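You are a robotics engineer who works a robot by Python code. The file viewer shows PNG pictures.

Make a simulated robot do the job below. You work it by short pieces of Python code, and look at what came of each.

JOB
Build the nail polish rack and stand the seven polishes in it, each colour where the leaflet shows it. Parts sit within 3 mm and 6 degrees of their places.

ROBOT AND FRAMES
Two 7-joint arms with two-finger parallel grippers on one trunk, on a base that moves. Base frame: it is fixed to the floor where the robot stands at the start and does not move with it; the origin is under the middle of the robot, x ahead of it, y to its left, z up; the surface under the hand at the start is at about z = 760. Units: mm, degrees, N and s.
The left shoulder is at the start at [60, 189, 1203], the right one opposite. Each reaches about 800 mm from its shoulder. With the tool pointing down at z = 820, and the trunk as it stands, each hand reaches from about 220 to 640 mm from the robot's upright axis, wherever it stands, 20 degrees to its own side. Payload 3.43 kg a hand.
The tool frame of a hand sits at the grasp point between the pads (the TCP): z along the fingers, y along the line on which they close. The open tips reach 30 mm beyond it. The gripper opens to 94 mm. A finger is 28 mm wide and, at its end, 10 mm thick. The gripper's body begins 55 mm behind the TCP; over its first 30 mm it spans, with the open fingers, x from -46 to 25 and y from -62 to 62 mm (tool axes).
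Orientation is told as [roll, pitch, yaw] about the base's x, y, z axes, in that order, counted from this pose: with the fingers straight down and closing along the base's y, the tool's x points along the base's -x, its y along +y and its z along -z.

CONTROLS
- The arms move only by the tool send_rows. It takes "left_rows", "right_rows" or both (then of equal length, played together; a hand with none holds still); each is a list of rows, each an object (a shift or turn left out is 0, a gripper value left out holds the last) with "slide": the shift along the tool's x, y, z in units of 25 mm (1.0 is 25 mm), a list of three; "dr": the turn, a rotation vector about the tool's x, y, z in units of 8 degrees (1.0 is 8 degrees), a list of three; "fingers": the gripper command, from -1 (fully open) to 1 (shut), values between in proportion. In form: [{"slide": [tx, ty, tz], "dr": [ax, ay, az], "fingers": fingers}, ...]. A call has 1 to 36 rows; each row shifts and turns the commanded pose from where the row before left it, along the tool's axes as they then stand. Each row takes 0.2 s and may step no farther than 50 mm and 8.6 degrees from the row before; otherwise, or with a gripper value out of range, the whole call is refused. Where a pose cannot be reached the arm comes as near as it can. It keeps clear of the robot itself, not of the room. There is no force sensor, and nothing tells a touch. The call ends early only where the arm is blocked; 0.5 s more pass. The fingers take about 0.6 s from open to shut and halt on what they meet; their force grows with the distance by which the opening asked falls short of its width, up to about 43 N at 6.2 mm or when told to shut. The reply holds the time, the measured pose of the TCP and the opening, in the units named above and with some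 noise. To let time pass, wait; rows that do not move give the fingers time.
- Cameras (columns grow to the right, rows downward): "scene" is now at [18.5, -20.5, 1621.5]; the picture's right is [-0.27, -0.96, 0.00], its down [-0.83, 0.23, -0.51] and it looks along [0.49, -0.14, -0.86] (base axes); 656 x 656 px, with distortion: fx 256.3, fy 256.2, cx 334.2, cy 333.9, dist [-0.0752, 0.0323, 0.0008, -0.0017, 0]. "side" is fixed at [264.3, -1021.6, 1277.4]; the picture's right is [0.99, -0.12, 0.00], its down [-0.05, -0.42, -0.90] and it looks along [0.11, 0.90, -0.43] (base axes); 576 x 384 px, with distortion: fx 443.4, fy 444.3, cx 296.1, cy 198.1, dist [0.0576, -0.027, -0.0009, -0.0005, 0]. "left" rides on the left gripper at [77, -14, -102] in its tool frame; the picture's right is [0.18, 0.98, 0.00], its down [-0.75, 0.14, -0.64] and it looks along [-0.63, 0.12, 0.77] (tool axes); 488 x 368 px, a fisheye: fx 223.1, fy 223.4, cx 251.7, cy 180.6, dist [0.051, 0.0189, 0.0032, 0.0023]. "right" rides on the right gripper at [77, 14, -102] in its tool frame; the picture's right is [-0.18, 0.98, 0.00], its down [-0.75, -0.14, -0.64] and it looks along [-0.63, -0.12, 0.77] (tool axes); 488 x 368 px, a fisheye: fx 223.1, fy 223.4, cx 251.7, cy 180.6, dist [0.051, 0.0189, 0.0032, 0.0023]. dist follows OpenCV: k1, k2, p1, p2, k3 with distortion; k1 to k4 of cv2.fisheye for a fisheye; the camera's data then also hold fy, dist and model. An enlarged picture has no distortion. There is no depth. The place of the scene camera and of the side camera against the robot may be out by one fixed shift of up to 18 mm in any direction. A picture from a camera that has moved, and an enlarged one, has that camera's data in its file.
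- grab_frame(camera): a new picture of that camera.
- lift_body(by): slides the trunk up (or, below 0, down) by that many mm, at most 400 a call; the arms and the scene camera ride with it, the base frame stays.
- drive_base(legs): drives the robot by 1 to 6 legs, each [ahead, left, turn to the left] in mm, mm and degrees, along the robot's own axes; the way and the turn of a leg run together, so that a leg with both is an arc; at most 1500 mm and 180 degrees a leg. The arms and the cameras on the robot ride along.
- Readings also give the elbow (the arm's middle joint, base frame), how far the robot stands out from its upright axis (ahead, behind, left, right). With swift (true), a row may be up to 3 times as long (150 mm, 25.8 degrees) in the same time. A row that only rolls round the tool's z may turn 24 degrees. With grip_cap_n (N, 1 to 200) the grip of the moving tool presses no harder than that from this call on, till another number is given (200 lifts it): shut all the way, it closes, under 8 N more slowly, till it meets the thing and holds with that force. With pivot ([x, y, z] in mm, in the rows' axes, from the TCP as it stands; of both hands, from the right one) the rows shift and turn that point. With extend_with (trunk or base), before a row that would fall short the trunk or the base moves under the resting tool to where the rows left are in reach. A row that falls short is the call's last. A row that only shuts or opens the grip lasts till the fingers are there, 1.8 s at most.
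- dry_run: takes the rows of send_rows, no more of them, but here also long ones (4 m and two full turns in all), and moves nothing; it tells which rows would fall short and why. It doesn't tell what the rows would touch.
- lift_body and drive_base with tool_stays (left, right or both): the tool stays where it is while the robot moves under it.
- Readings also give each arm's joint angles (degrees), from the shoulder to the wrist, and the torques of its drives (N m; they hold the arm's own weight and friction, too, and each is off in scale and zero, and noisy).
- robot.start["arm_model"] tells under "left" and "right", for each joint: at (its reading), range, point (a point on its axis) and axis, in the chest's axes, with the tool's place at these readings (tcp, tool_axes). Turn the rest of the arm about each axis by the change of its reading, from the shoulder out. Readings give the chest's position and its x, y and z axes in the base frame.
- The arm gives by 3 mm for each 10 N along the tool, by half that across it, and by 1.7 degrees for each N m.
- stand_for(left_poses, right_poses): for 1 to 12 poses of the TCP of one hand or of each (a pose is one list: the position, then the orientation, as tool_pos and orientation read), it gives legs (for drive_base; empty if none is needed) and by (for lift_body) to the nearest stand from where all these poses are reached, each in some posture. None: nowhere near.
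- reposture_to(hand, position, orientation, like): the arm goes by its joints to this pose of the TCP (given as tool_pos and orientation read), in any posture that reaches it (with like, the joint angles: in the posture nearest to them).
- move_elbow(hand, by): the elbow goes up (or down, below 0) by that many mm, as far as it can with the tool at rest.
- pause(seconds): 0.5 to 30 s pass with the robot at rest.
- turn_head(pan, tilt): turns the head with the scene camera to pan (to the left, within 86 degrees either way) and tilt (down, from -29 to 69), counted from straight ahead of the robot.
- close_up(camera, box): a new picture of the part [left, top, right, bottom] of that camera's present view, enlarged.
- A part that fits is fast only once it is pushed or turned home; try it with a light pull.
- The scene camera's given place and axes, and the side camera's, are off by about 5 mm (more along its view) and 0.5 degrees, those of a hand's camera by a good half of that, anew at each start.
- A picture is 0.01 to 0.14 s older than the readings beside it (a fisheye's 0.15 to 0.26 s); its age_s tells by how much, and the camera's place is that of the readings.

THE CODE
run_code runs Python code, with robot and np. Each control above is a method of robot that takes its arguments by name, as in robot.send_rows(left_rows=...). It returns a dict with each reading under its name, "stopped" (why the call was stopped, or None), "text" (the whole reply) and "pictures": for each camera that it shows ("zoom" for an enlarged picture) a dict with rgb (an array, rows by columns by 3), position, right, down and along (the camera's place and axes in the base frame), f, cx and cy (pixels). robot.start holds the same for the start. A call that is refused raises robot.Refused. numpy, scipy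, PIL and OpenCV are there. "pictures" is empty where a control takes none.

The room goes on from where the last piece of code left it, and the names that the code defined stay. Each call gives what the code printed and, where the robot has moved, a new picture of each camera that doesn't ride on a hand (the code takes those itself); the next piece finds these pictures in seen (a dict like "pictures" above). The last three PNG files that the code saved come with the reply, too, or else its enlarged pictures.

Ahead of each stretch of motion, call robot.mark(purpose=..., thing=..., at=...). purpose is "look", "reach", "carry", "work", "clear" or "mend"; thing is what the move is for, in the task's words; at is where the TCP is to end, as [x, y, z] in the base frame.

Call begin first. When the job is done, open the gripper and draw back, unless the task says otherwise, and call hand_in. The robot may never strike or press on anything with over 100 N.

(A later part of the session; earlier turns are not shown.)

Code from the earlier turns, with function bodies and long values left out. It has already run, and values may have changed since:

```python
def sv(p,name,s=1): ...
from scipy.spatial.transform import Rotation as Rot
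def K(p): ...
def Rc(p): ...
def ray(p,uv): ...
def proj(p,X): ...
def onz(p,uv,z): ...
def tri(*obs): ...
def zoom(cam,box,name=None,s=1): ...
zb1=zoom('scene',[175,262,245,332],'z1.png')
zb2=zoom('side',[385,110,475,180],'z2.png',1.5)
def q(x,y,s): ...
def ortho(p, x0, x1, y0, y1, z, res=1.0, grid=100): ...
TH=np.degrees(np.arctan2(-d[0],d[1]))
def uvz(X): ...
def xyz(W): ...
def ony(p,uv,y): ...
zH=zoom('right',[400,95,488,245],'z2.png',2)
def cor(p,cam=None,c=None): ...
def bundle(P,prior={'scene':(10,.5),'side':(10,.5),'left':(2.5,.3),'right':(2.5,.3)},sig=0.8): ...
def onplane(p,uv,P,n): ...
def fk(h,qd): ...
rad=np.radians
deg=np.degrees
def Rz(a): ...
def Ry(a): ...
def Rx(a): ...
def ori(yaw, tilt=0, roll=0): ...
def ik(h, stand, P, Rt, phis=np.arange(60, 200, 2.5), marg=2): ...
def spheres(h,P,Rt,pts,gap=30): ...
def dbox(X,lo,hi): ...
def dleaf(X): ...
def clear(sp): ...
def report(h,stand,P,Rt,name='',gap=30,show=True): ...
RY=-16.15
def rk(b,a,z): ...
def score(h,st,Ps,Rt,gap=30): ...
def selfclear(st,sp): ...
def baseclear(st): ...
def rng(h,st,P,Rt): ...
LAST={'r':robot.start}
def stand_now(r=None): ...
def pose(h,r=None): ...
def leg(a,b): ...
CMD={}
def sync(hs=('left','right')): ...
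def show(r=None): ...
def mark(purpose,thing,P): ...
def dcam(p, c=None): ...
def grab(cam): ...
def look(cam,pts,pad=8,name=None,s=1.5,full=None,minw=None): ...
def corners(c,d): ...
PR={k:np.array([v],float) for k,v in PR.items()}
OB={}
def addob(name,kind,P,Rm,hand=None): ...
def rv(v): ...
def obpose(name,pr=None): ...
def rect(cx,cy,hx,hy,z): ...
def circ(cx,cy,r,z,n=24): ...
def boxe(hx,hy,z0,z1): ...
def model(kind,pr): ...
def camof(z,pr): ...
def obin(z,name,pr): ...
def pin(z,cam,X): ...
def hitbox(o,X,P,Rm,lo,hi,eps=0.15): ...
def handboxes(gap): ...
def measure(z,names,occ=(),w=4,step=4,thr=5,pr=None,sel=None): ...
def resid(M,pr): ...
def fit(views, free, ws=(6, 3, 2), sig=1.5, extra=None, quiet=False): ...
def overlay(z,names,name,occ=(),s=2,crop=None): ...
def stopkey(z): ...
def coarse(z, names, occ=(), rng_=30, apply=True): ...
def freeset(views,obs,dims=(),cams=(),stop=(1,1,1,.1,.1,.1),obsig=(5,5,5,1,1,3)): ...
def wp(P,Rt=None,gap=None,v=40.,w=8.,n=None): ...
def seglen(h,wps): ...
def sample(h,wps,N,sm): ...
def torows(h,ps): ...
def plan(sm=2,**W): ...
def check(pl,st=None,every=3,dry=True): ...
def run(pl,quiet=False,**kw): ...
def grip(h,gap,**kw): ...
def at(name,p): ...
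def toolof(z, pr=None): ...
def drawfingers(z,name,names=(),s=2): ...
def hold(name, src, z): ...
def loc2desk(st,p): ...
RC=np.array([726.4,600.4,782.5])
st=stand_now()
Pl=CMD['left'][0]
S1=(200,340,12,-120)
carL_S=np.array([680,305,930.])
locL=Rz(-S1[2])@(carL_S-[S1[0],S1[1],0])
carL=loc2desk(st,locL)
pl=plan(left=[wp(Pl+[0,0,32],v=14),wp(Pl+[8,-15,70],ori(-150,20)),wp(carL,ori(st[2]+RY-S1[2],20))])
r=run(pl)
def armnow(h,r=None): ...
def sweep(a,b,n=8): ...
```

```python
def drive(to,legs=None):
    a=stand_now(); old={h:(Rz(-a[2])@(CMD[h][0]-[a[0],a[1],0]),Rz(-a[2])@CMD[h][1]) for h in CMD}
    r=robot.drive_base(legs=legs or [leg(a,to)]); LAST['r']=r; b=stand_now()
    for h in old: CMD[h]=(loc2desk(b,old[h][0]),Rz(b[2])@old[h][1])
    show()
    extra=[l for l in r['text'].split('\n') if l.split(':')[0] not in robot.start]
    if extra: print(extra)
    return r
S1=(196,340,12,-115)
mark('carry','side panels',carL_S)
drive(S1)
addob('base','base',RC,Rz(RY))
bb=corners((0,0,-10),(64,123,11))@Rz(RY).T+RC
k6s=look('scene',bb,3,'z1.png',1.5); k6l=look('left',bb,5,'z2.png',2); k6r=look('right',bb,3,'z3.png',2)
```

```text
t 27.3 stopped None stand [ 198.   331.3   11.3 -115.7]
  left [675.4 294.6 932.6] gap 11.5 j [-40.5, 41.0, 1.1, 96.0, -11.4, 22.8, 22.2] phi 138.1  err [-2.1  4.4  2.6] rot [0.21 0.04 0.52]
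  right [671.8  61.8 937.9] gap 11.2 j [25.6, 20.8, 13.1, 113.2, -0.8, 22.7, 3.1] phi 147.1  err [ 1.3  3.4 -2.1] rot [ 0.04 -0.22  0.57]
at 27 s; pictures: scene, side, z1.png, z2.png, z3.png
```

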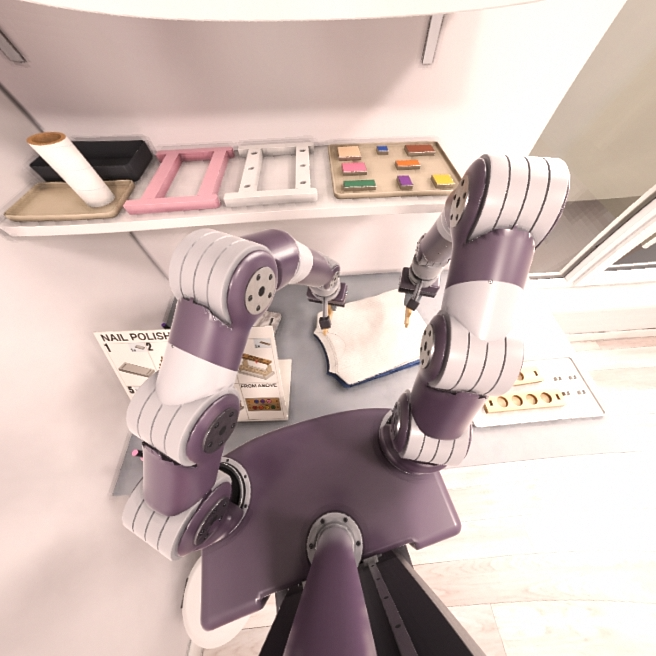

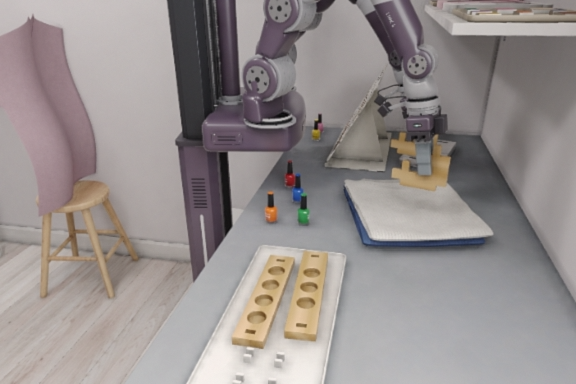

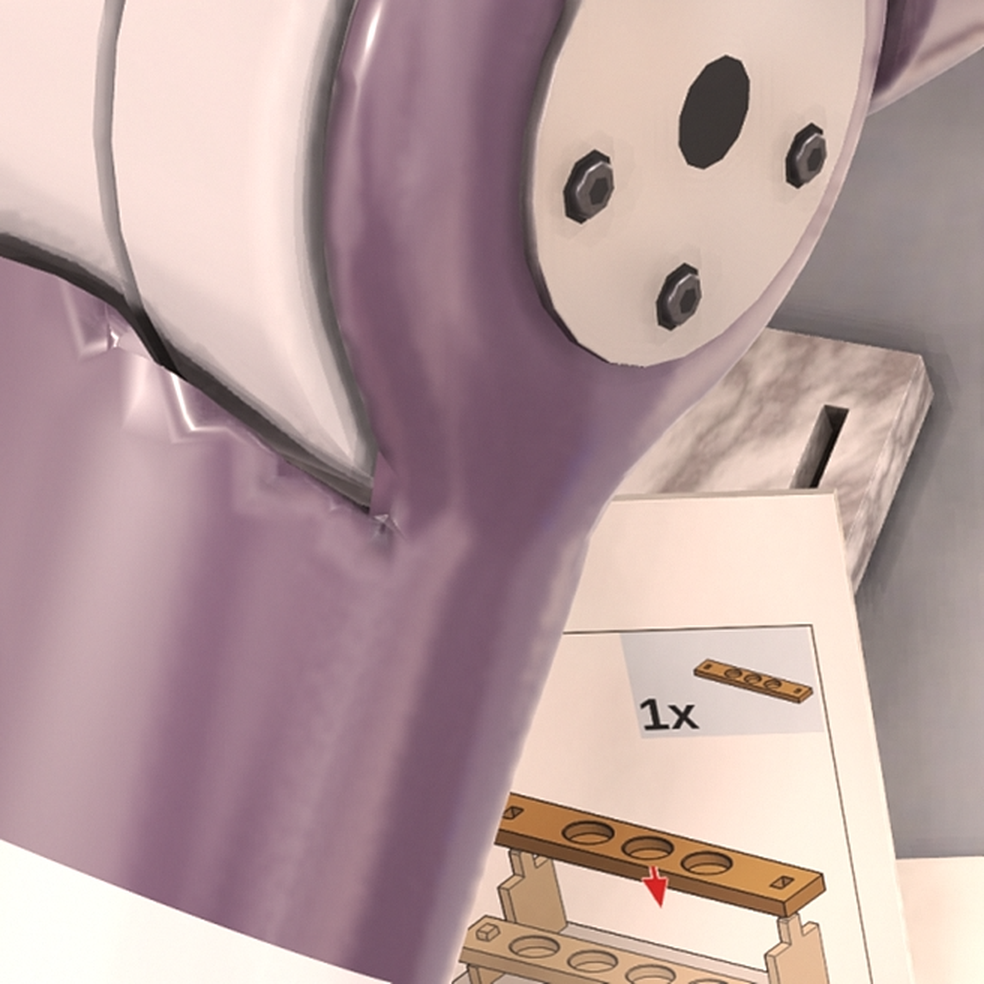

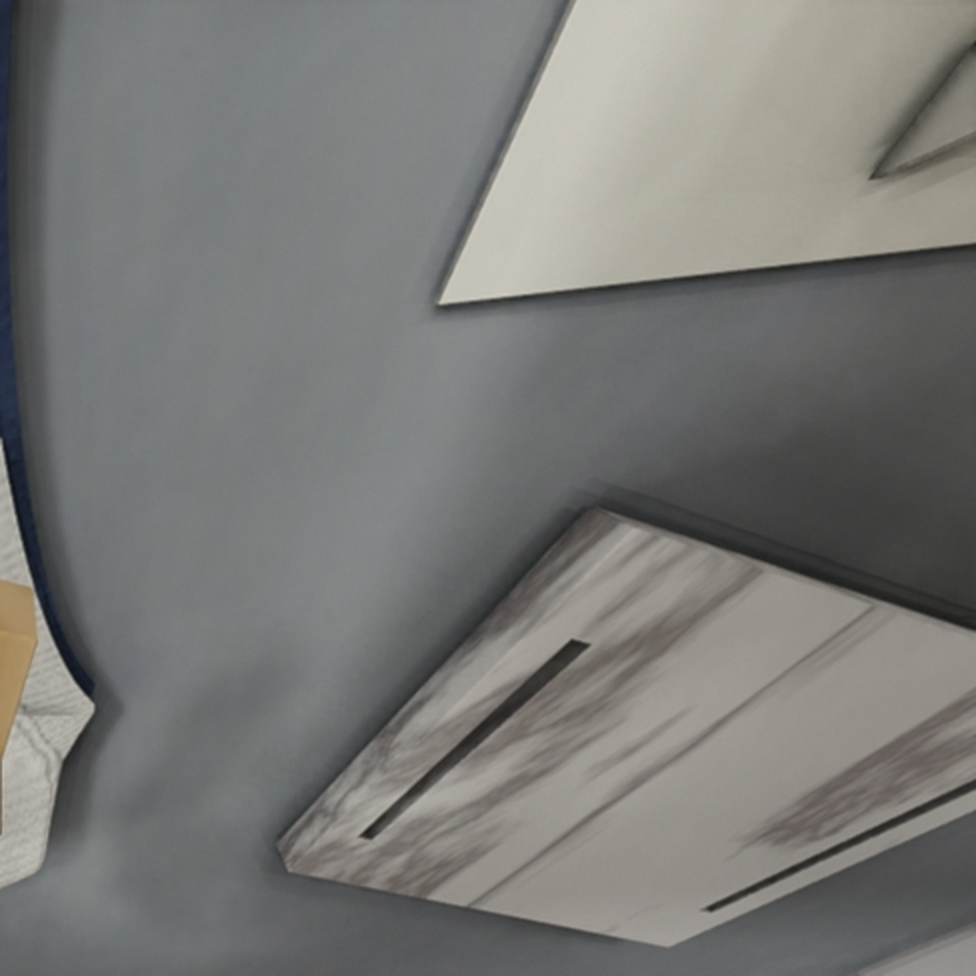

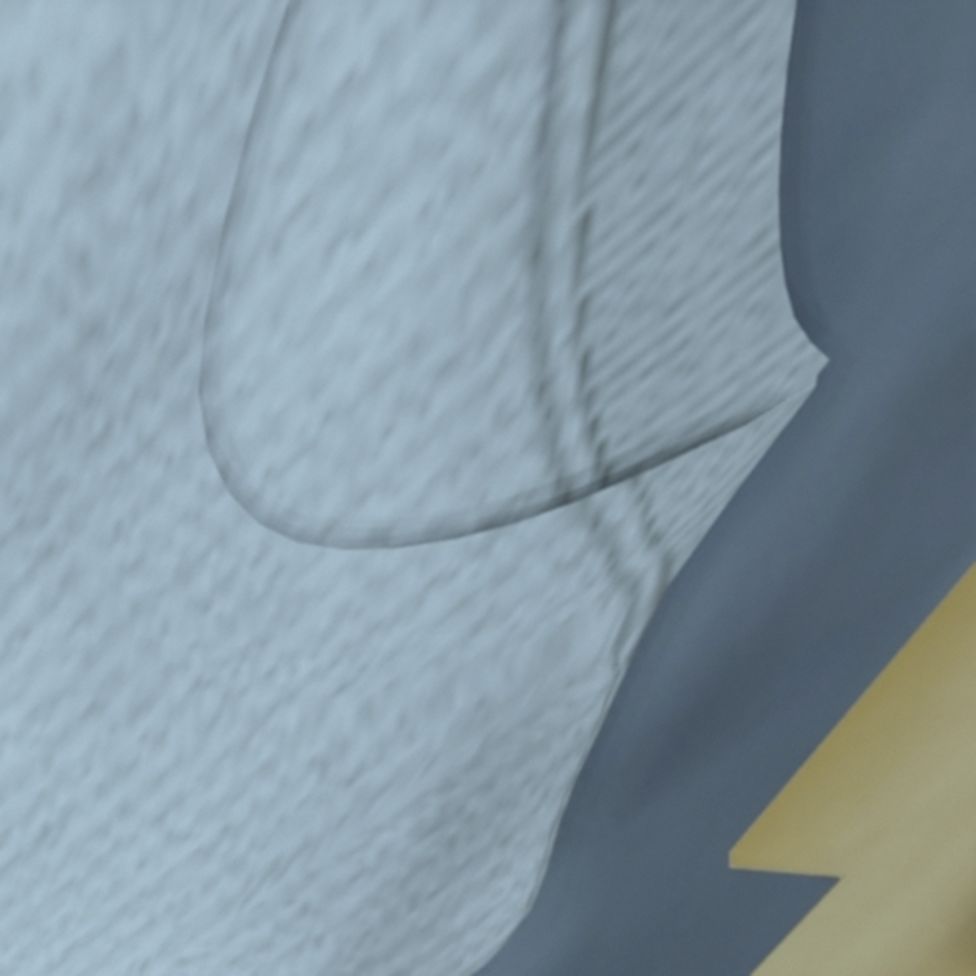

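```python
def stand_now(r=None):
    r=r or LAST['r']; c=np.array(r['chest position']); ax=np.array(r['chest axes']); hd=deg(np.arctan2(ax[1,0],ax[0,0]))-TH
    if abs((hd-(r['robot x, y, heading'][2]-TH)+180)%360-180)>3: hd=deg(np.arctan2(ax[0,1],ax[0,0]))-TH
    p=uvz(c)-Rz(hd)@np.array([2.5,0,0]); return (p[0],p[1],hd,c[2]-1203.3)
print(stand_now(),LAST['r']['chest axes'],LAST['r']['robot x, y, heading'])
sync()
zoom('scene',[90,325,180,415],'z1.png',1.3)
def held(name): 
    P,Rt=CMD[OB[name]['hand']]; p,r=obpose(name); return P+Rt@p,Rt@r
def hbox(name,c=(0,0,35),d=(62,8,55)):
    P,Rm=held(name); return corners(c,d)@Rm.T+P
k6d=look('side',np.r_[hbox('Ah'),hbox('Bh')],3,'z2.png',2)
k6l2=look('left',np.r_[hbox('Ah',(-20,0,20),(45,8,40)),bb],2,'z3.png',2)
k6lh=look('left',hbox('Ah',(-20,0,20),(45,8,40)),2); k6rh=look('right',hbox('Bh',(-20,0,20),(45,8,40)),2)
```

```text
(np.float64(197.80007709857838), np.float64(330.0556025208296), np.float64(11.59167408131623), np.float64(-115.70000000000005)) [[0.9921, -0.1251, -0.0016], [0.1251, 0.9921, 0.001], [0.0014, -0.0012, 1.0]] [294.1, 249.9, -7.5]
at 27 s; pictures: z1.png, z2.png, z3.png
```

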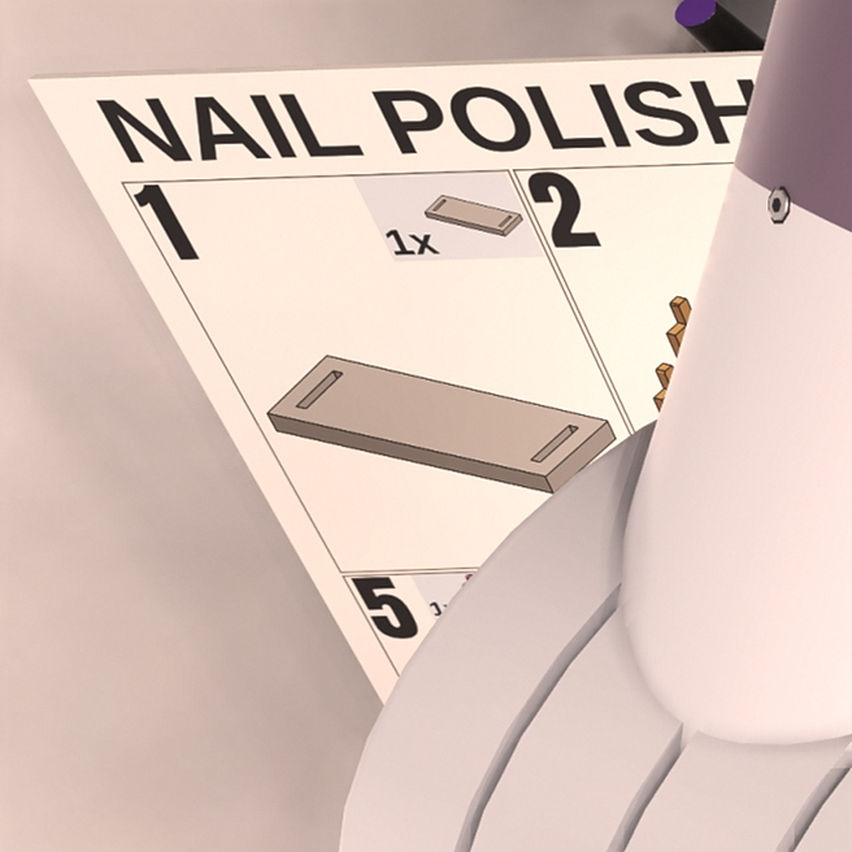

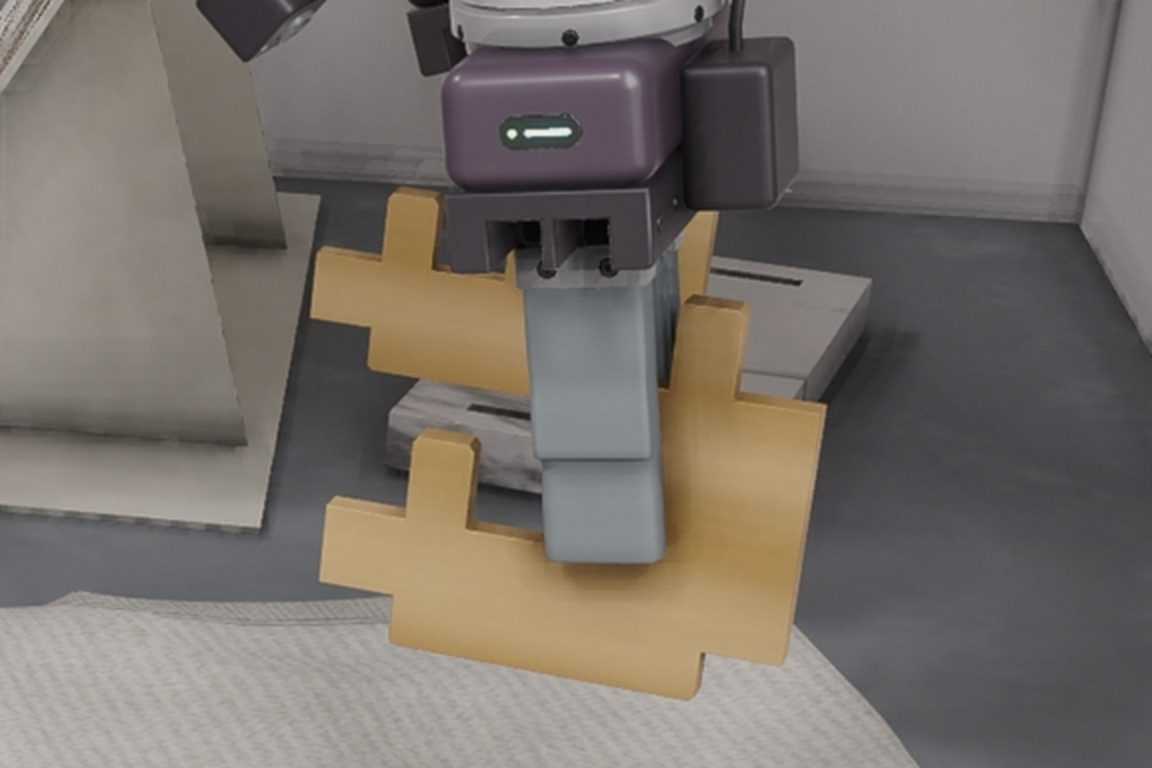

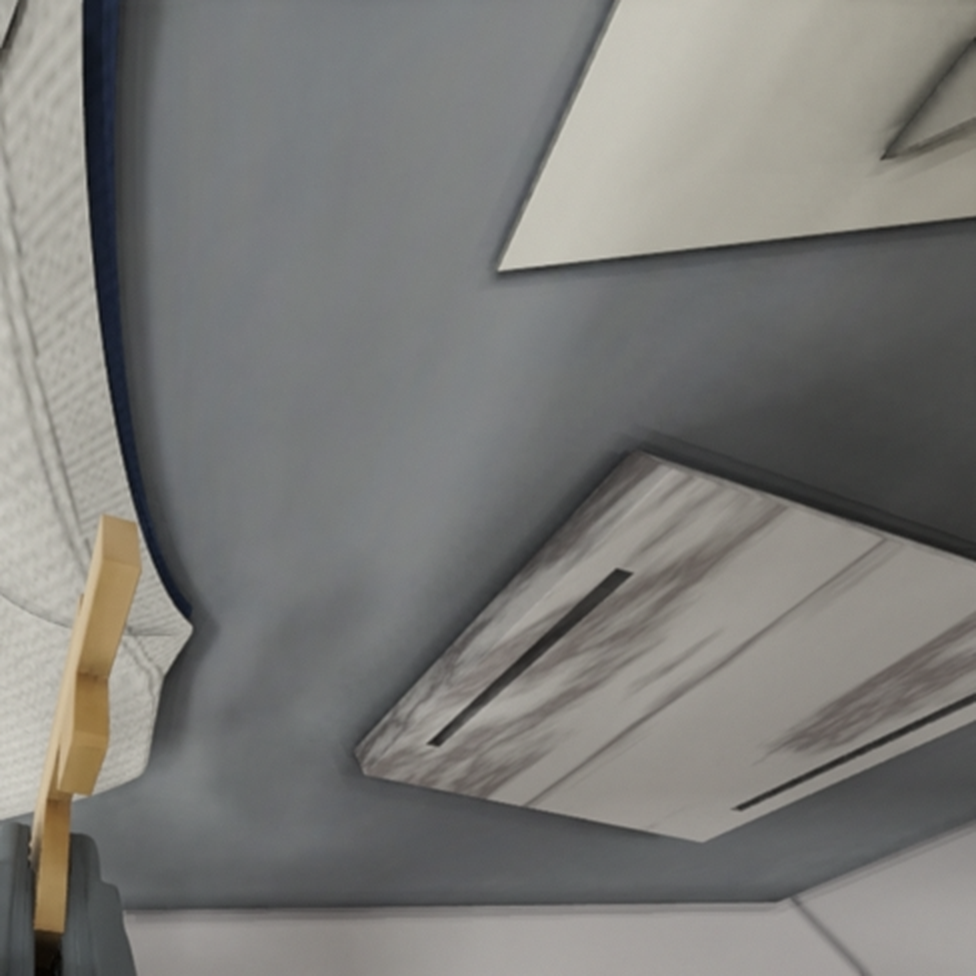

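```python
zb1['mask']=[[(-5,192),(278,208),(330,430),(380,660),(-5,660)]]
zH['mask']=[[(0,290),(80,295),(128,350),(95,420),(140,490),(0,490)]]
for z_ in (k6l,k6l2): print(coarse(z_,['base'],rng_=14,apply=z_ is k6l))
print(coarse(zb2,['base'],rng_=10,apply=False),coarse(zb1,['base'],rng_=10,apply=False))
vb=[(zb1,['base']),(zb2,['base']),(zH,['base']),(k6l,['base']),(k6l2,['base'])]
fr=freeset(vb,['base'],obsig=(5,5,3,.3,.3,2)); fr['stop.right.0']=((1,1,1,.1,.1,.1),None); fr['stop.scene.0']=((2,2,1,.05,.05,.05),None)
M=fit(vb,fr,ws=(8,5),quiet=True)
for d_ in ('BL','BW','BT','sl','sw'): fr[d_]=(1.5,None)
PR['sc'][:]=105.0
M=fit(vb,fr,ws=(4,3,2))
print({k:PR[k] for k in fr if k.startswith('stop')})
overlay(k6l,['base'],'z1.png'); overlay(zb2,['base'],'z2.png'); overlay(zb1,['base'],'z3.png',s=1.5)
```

```text
((np.float64(124.00617728502839), 7, 3), array([2.02, 6.1 , 1.91]))
((np.float64(141.95228059395788), 0, 0), array([0., 0., 0.]))
((np.float64(112.27107777769623), 6, -2), array([3.51, 1.26, 1.12])) ((np.float64(114.16691106433258), -9, -3), array([0.98, 4.4 , 0.79]))
ob.base [729.7  605.75 782.14  -0.02  -0.05  -0.08] +- [0.15 0.97 0.33 0.04 0.07 0.05]
BL [250.07] +- [0.25]
BW [129.91] +- [0.16]
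BT [21.21] +- [0.13]
sl [80.44] +- [0.57]
sw [8.27] +- [0.15]
med res [('sc', 'base', 420, 0.17), ('si', 'base', 401, 0.21), ('ri', 'base', 144, 0.16), ('le', 'base', 396, 0.16), ('le', 'base', 347, 0.13)]
{'stop.scene.0': array([ 1.06,  0.44, -1.89,  0.  ,  0.1 , -0.06]), 'stop.right.0': array([ 1.03,  0.22, -0.14,  0.02,  0.02, -0.01]), 'stop.left.27.3': array([-0.6 , -1.46, -1.22, -0.07,  0.01,  0.06])}
at 27 s; pictures: z1.png, z2.png, z3.png
```

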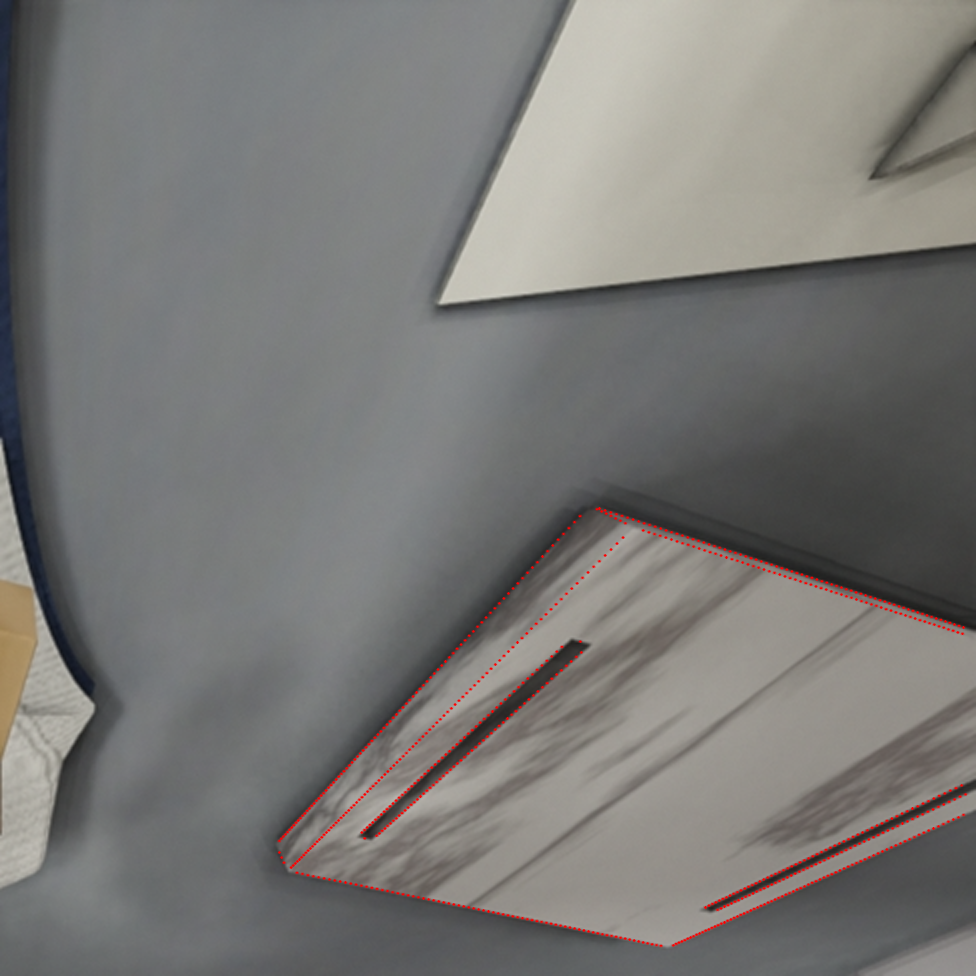

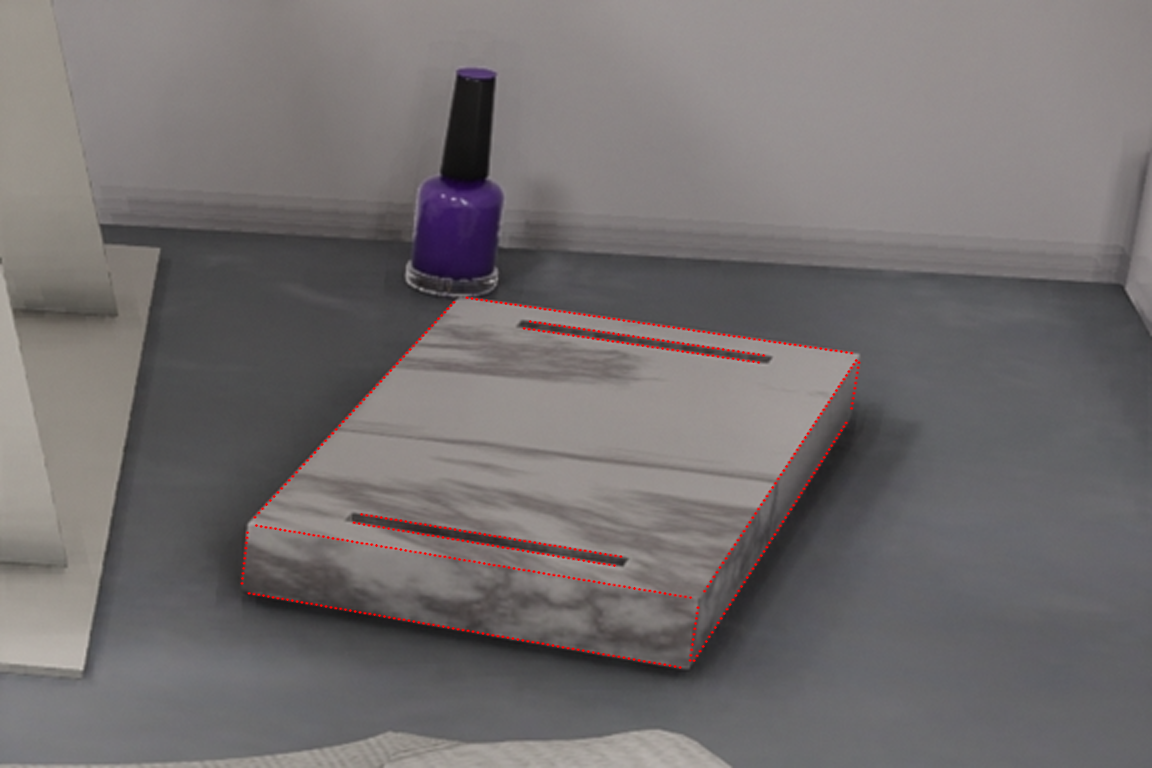

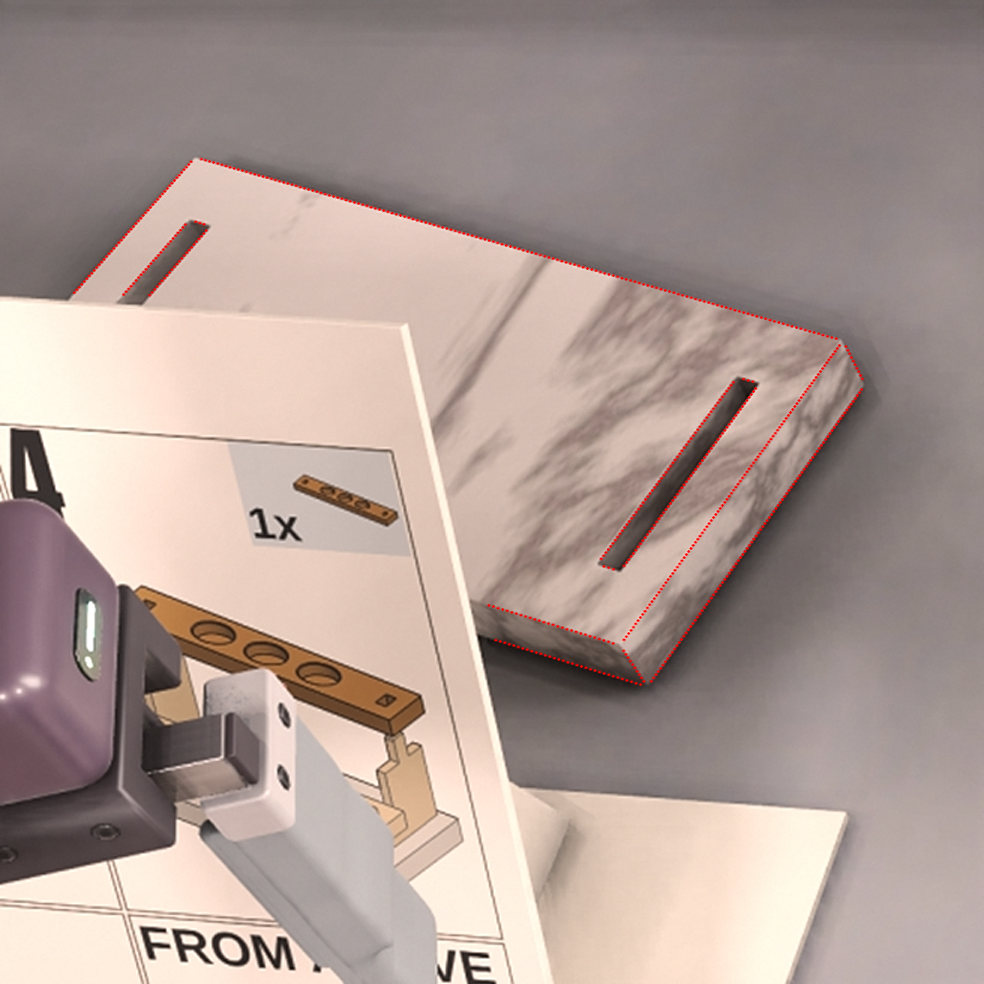

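```python
print(PR['ob.Ah'],PR['ob.Bh'])
print(coarse(k6d,['Bh'],['Ah'],rng_=14,apply=False),coarse(k6d,['Ah'],['Bh'],rng_=14,apply=False))
vh=[(k6lh,['Ah']),(k6rh,['Bh'])]
fr={'ob.Ah':((.3,.5,.3,.3,.3,.3),None),'ob.Bh':((.3,.5,.3,.3,.3,.3),None)}
M=fit(vh,fr,ws=(3,2))
overlay(k6lh,['Ah'],'z1.png'); overlay(k6rh,['Bh'],'z2.png')
RC=obpose('base')[0]; RY=-16.15+PR['ob.base'][5]
def toolfor(name,P,Rm):
    p,r=obpose(name); Rt=Rm@r.T; return P-Rt@p,Rt
def above(name,a,hgt): return toolfor(name,rk(0,a,hgt),Rz(RY))
PL,RL=above('Ah',105,14.5+8); print(PL,deg(Rot.from_matrix(RL@ori(RY,20).T).as_rotvec()))
pl=plan(left=[wp((738,338,895),RL),wp((760,500,880)),wp(PL+Rz(RY)@[0,-35,12],v=35),wp(PL,v=15)]); check(pl,every=2)
```

```text
[35.19  1.49 40.12  0.    0.    0.  ] [20.43 -0.99 48.95  0.    0.    0.  ]
((np.float64(135.04441090628487), 0, 0), array([0., 0., 0.])) ((np.float64(150.0), -14, -1), array([-8.68, -1.52,  0.55]))
ob.Ah [35.35  1.54 40.19 -0.01  0.14  0.45] +- [0.13 0.06 0.19 0.08 0.21 0.07]
ob.Bh [20.55 -1.22 48.91  0.19  0.05 -0.13] +- [0.13 0.06 0.27 0.09 0.23 0.09]
med res [('le', 'Ah', 330, 0.24), ('ri', 'Bh', 230, 0.18)]
[777.33 699.6  854.49] [ 0.15 -0.01  0.24]
rows 16
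0  | l [683 300 928] phi 110-137 j1,5,7 [-39  -7  16] sh [49, 49, 49] lf 83 wl 201 dk 135 self 138 | arms 110
2  | l [728 337 901] phi 112-137 j1,5,7 [-33  -3   8] sh [58, 53, 39] lf 70 wl 156 dk 108 self 148 | arms 155
4  | l [747 406 889] phi 112-137 j1,5,7 [-24   2  -5] sh [67, 52, 33] lf 58 wl 137 dk 95 self 143 | arms 223
6  | l [757 481 882] phi 112-140 j1,5,7 [-15   8 -18] sh [69, 48, 27] lf 59 wl 127 dk 88 self 152 | arms 244
8  | l [762 551 876] phi 115-137 j1,5,7 [ -6  12 -30] sh [69, 50, 31] lf 59 wl 122 dk 83 self 160 | arms 252
10  | l [765 618 870] phi 112-137 j1,5,7 [  1  15 -39] sh [76, 56, 31] lf 51 wl 119 dk 77 self 164 | arms 253
12  | l [770 672 864] phi 112-132 j1,5,7 [  7  17 -46] sh [79, 61, 41] lf 47 wl 114 dk 70 self 172 | arms 253
14  | l [776 696 856] phi 112-130 j1,5,7 [  9  17 -48] sh [83, 63, 47] lf 42 wl 103 dk 62 self 184 | arms 253
15  | l [777 700 854] phi 112-130 j1,5,7 [ 10  18 -49] sh [83, 64, 47] lf 42 wl 100 dk 61 self 186 | arms 253
every row is in reach
at 27 s; pictures: scene, side, z1.png, z2.png
```

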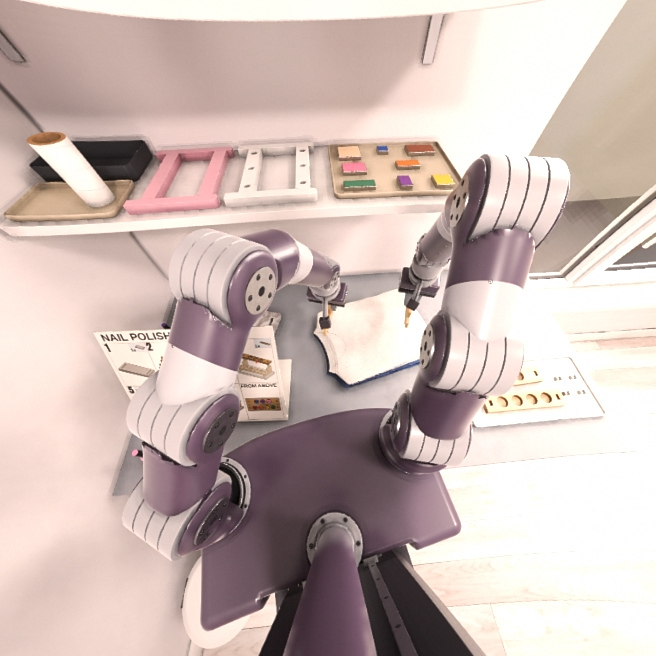

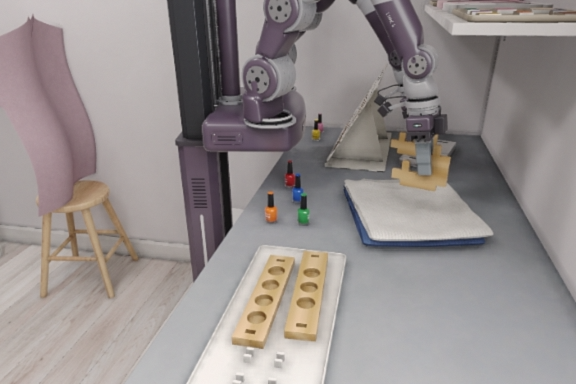

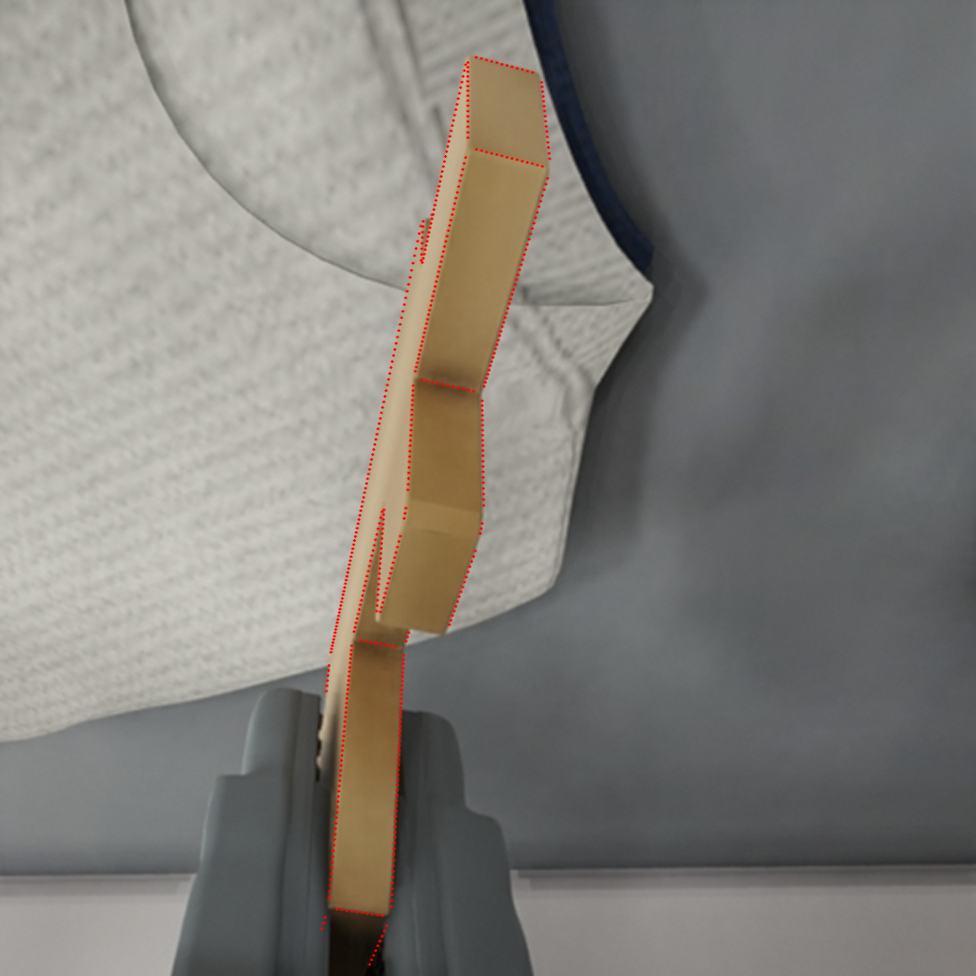

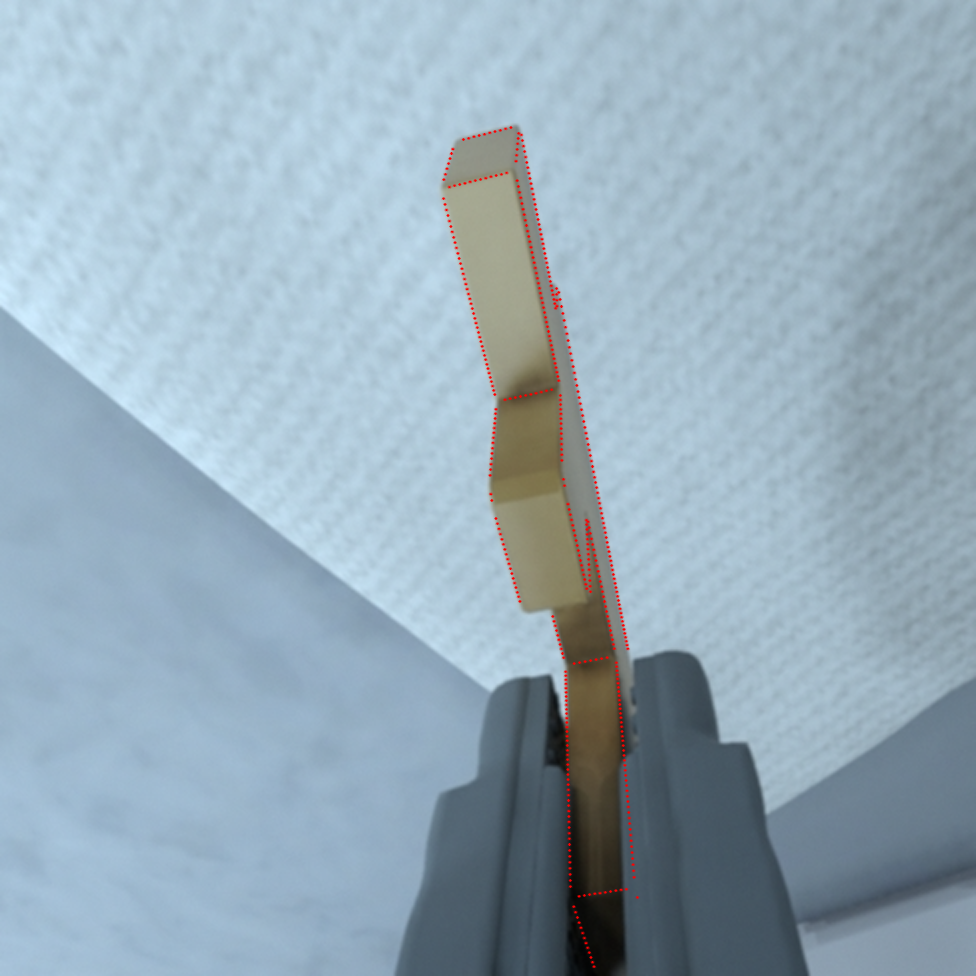

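```python
mark('carry','left side panel',PL)
run(pl)
def slotbox(a): return corners((0,a,0),(68,28,2))@Rz(RY).T+RC
k7=look('left',np.r_[slotbox(105),hbox('Ah',(-20,0,10),(45,6,30))],2)
k7w=look('left',bb,2)
print(coarse(k7w,['base'],['Ah'],rng_=12))
v7=[(k7,['base','Ah']),(k7w,['base'],['Ah'])]
M=fit(v7,{stopkey(k7):((3,3,3,.3,.3,.3),0)},ws=(5,3,2))
print(PR[stopkey(k7)])
def rel(z,name,tgt):
    P,Rm=obin(z,name,PR); Pb,Rb=obpose(tgt); return Rb.T@(P-Pb),deg(Rot.from_matrix(Rb.T@Rm).as_rotvec())
print(rel(k7,'Ah','base'))
overlay(k7,['base','Ah'],'z1.png'); overlay(k7w,['base','Ah'],'z2.png')
```

```text
t 30.9 stopped None stand [ 197.4  331.    11.6 -114.7]
  left [778.2 701.  853.9] gap 11.5 j [9.8, 62.9, 1.2, 67.2, 21.5, 34.2, -53.7] phi 131.3  err [ 0.8  1.4 -0.6] rot [ 0.01 -0.13  0.03]
  right [671.6  62.1 938. ] gap 11.2 j [25.7, 20.7, 13.1, 113.3, -0.7, 22.6, 2.8] phi 147.1  err [-0.2  0.3  0.1] rot [0. 0. 0.]
["left joints allow a turn about the tool's z of: [120.0, -220.0]"]
((np.float64(140.60901059195305), 0, 0), array([0., 0., 0.]))
med res [('le', 'base', 193, 0.12), ('le', 'Ah', 355, 0.39), ('le', 'base', 534, 0.17)]
[-0.67 -1.54 -1.59 -0.05 -0.13  0.05]
(array([ -0.81, 104.28,  19.63]), array([ 0.06, -0.08,  0.09]))
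at 31 s; pictures: scene, side, z1.png, z2.png
```

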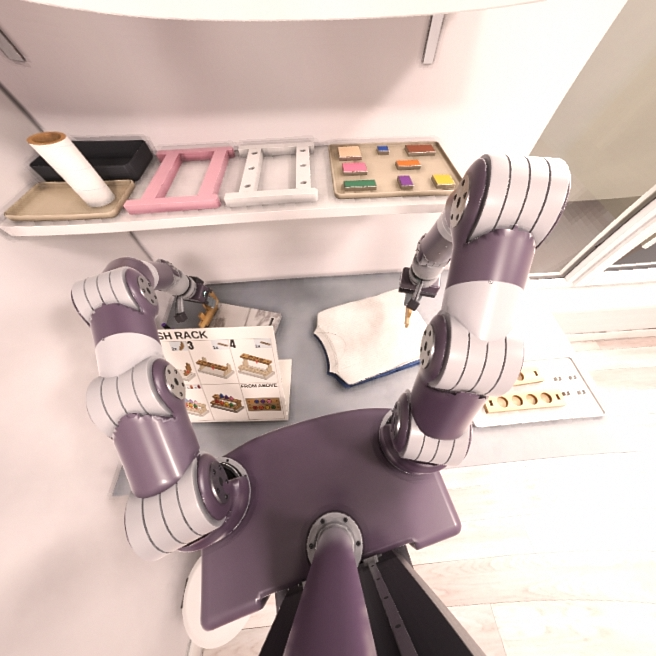

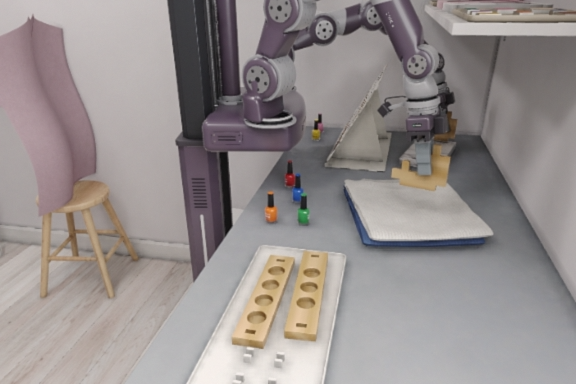

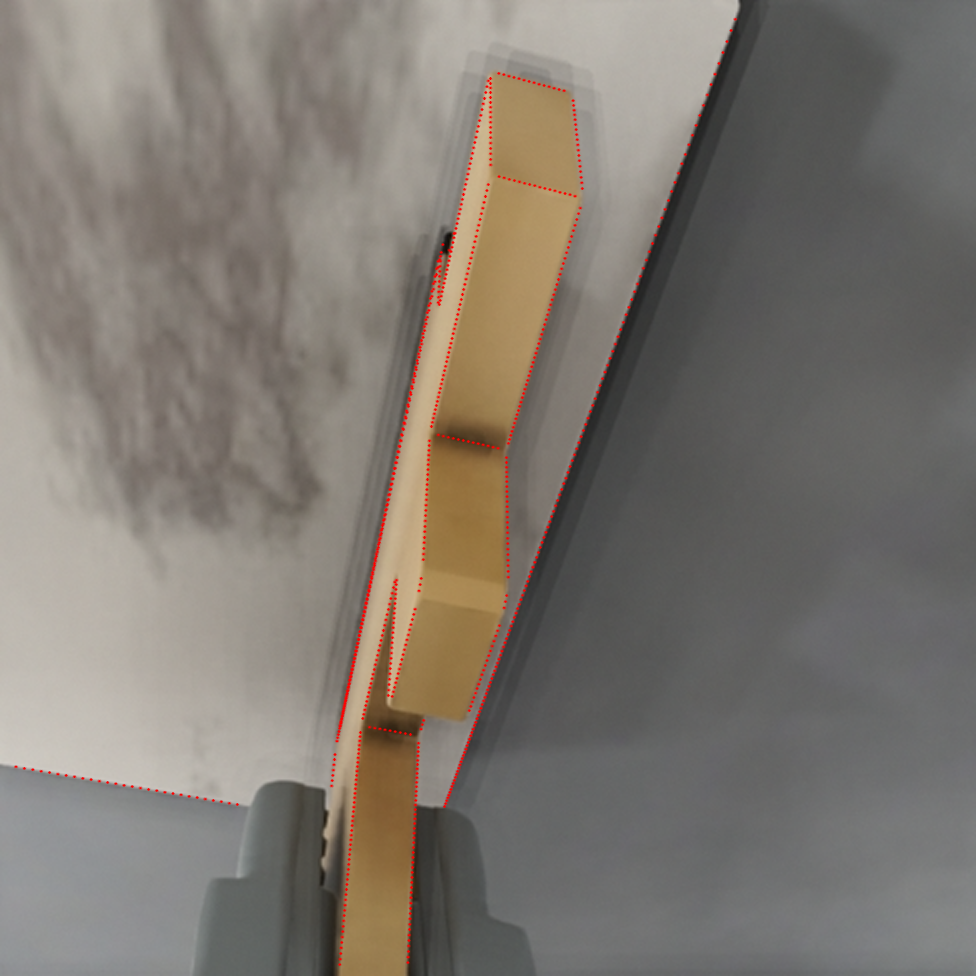

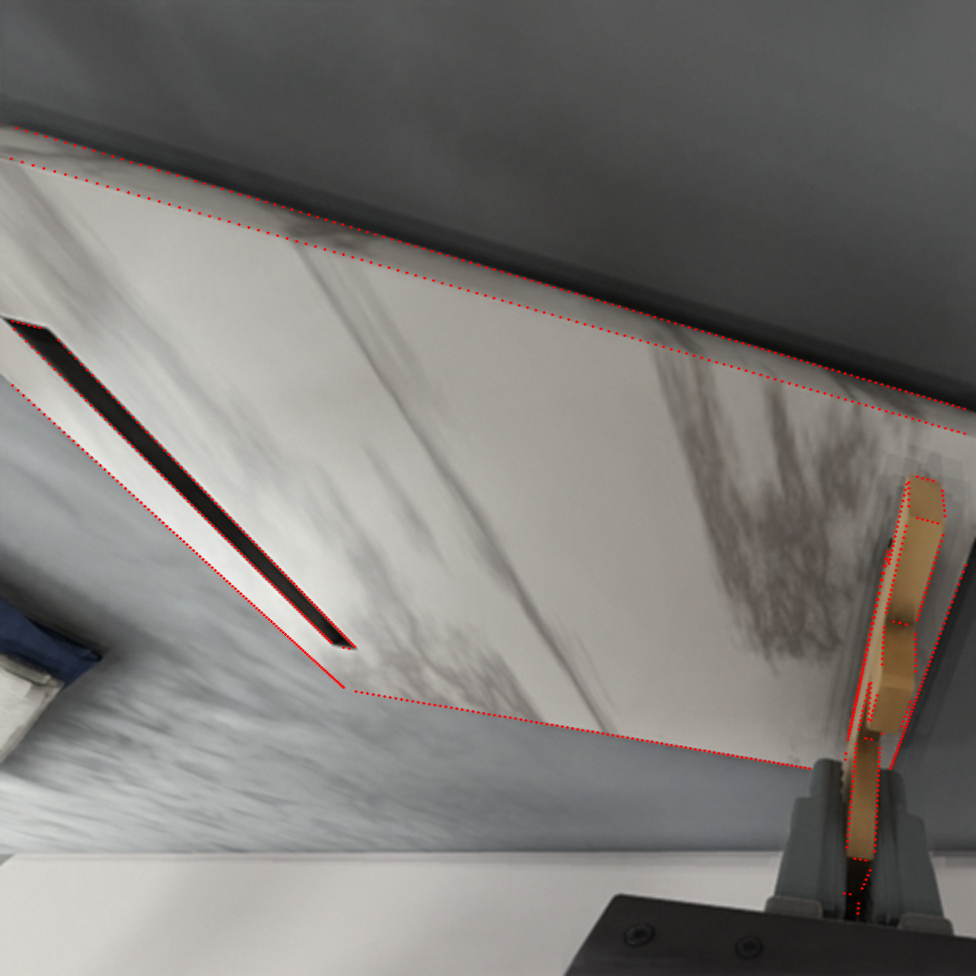

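```python
k7c=look('left',corners((-35,103,3),(22,8,8))@Rz(RY).T+RC,1)
k7s=look('scene',np.r_[slotbox(105),hbox('Ah')],1)
vb2=vb+[(k7,['base','Ah']),(k7w,['base'],['Ah']),(k7c,['base','Ah'])]
fr=freeset(vb2,['base'],dims=('BL','BW','BT','sl','sw'),obsig=(3,3,3,.3,.3,1)); fr['stop.right.0']=((1,1,1,.1,.1,.1),None); fr['stop.scene.0']=((2,2,1,.05,.05,.05),None)
fr['ob.Ah']=((.3,.3,.3,.3,.3,.3),None)
M=fit(vb2,fr,ws=(2.5,2))
print(rel(k7,'Ah','base'))
overlay(k7c,['base','Ah'],'z1.png'); sv(k7c,'z2.png',2); sv(k7s,'z3.png',1.5)
```

```text
BL [250.27] +- [0.14]
BW [130.02] +- [0.13]
BT [21.23] +- [0.11]
sl [80.65] +- [0.23]
sw [8.34] +- [0.11]
ob.base [729.79 606.71 781.84   0.02  -0.    -0.1 ] +- [0.13 0.67 0.23 0.04 0.06 0.04]
ob.Ah [35.43  1.58 39.83 -0.08  0.25  0.32] +- [0.06 0.03 0.2  0.04 0.13 0.04]
med res [('sc', 'base', 420, 0.16), ('si', 'base', 402, 0.19), ('ri', 'base', 145, 0.16), ('le', 'base', 394, 0.16), ('le', 'base', 345, 0.13), ('le', 'base', 192, 0.12), ('le', 'Ah', 347, 0.24), ('le', 'base', 533, 0.19), ('le', 'base', 108, 0.14), ('le', 'Ah', 381, 0.47)]
(array([ -1.07, 104.38,  20.11]), array([0.09, 0.08, 0.24]))
at 31 s; pictures: z1.png, z2.png, z3.png
```

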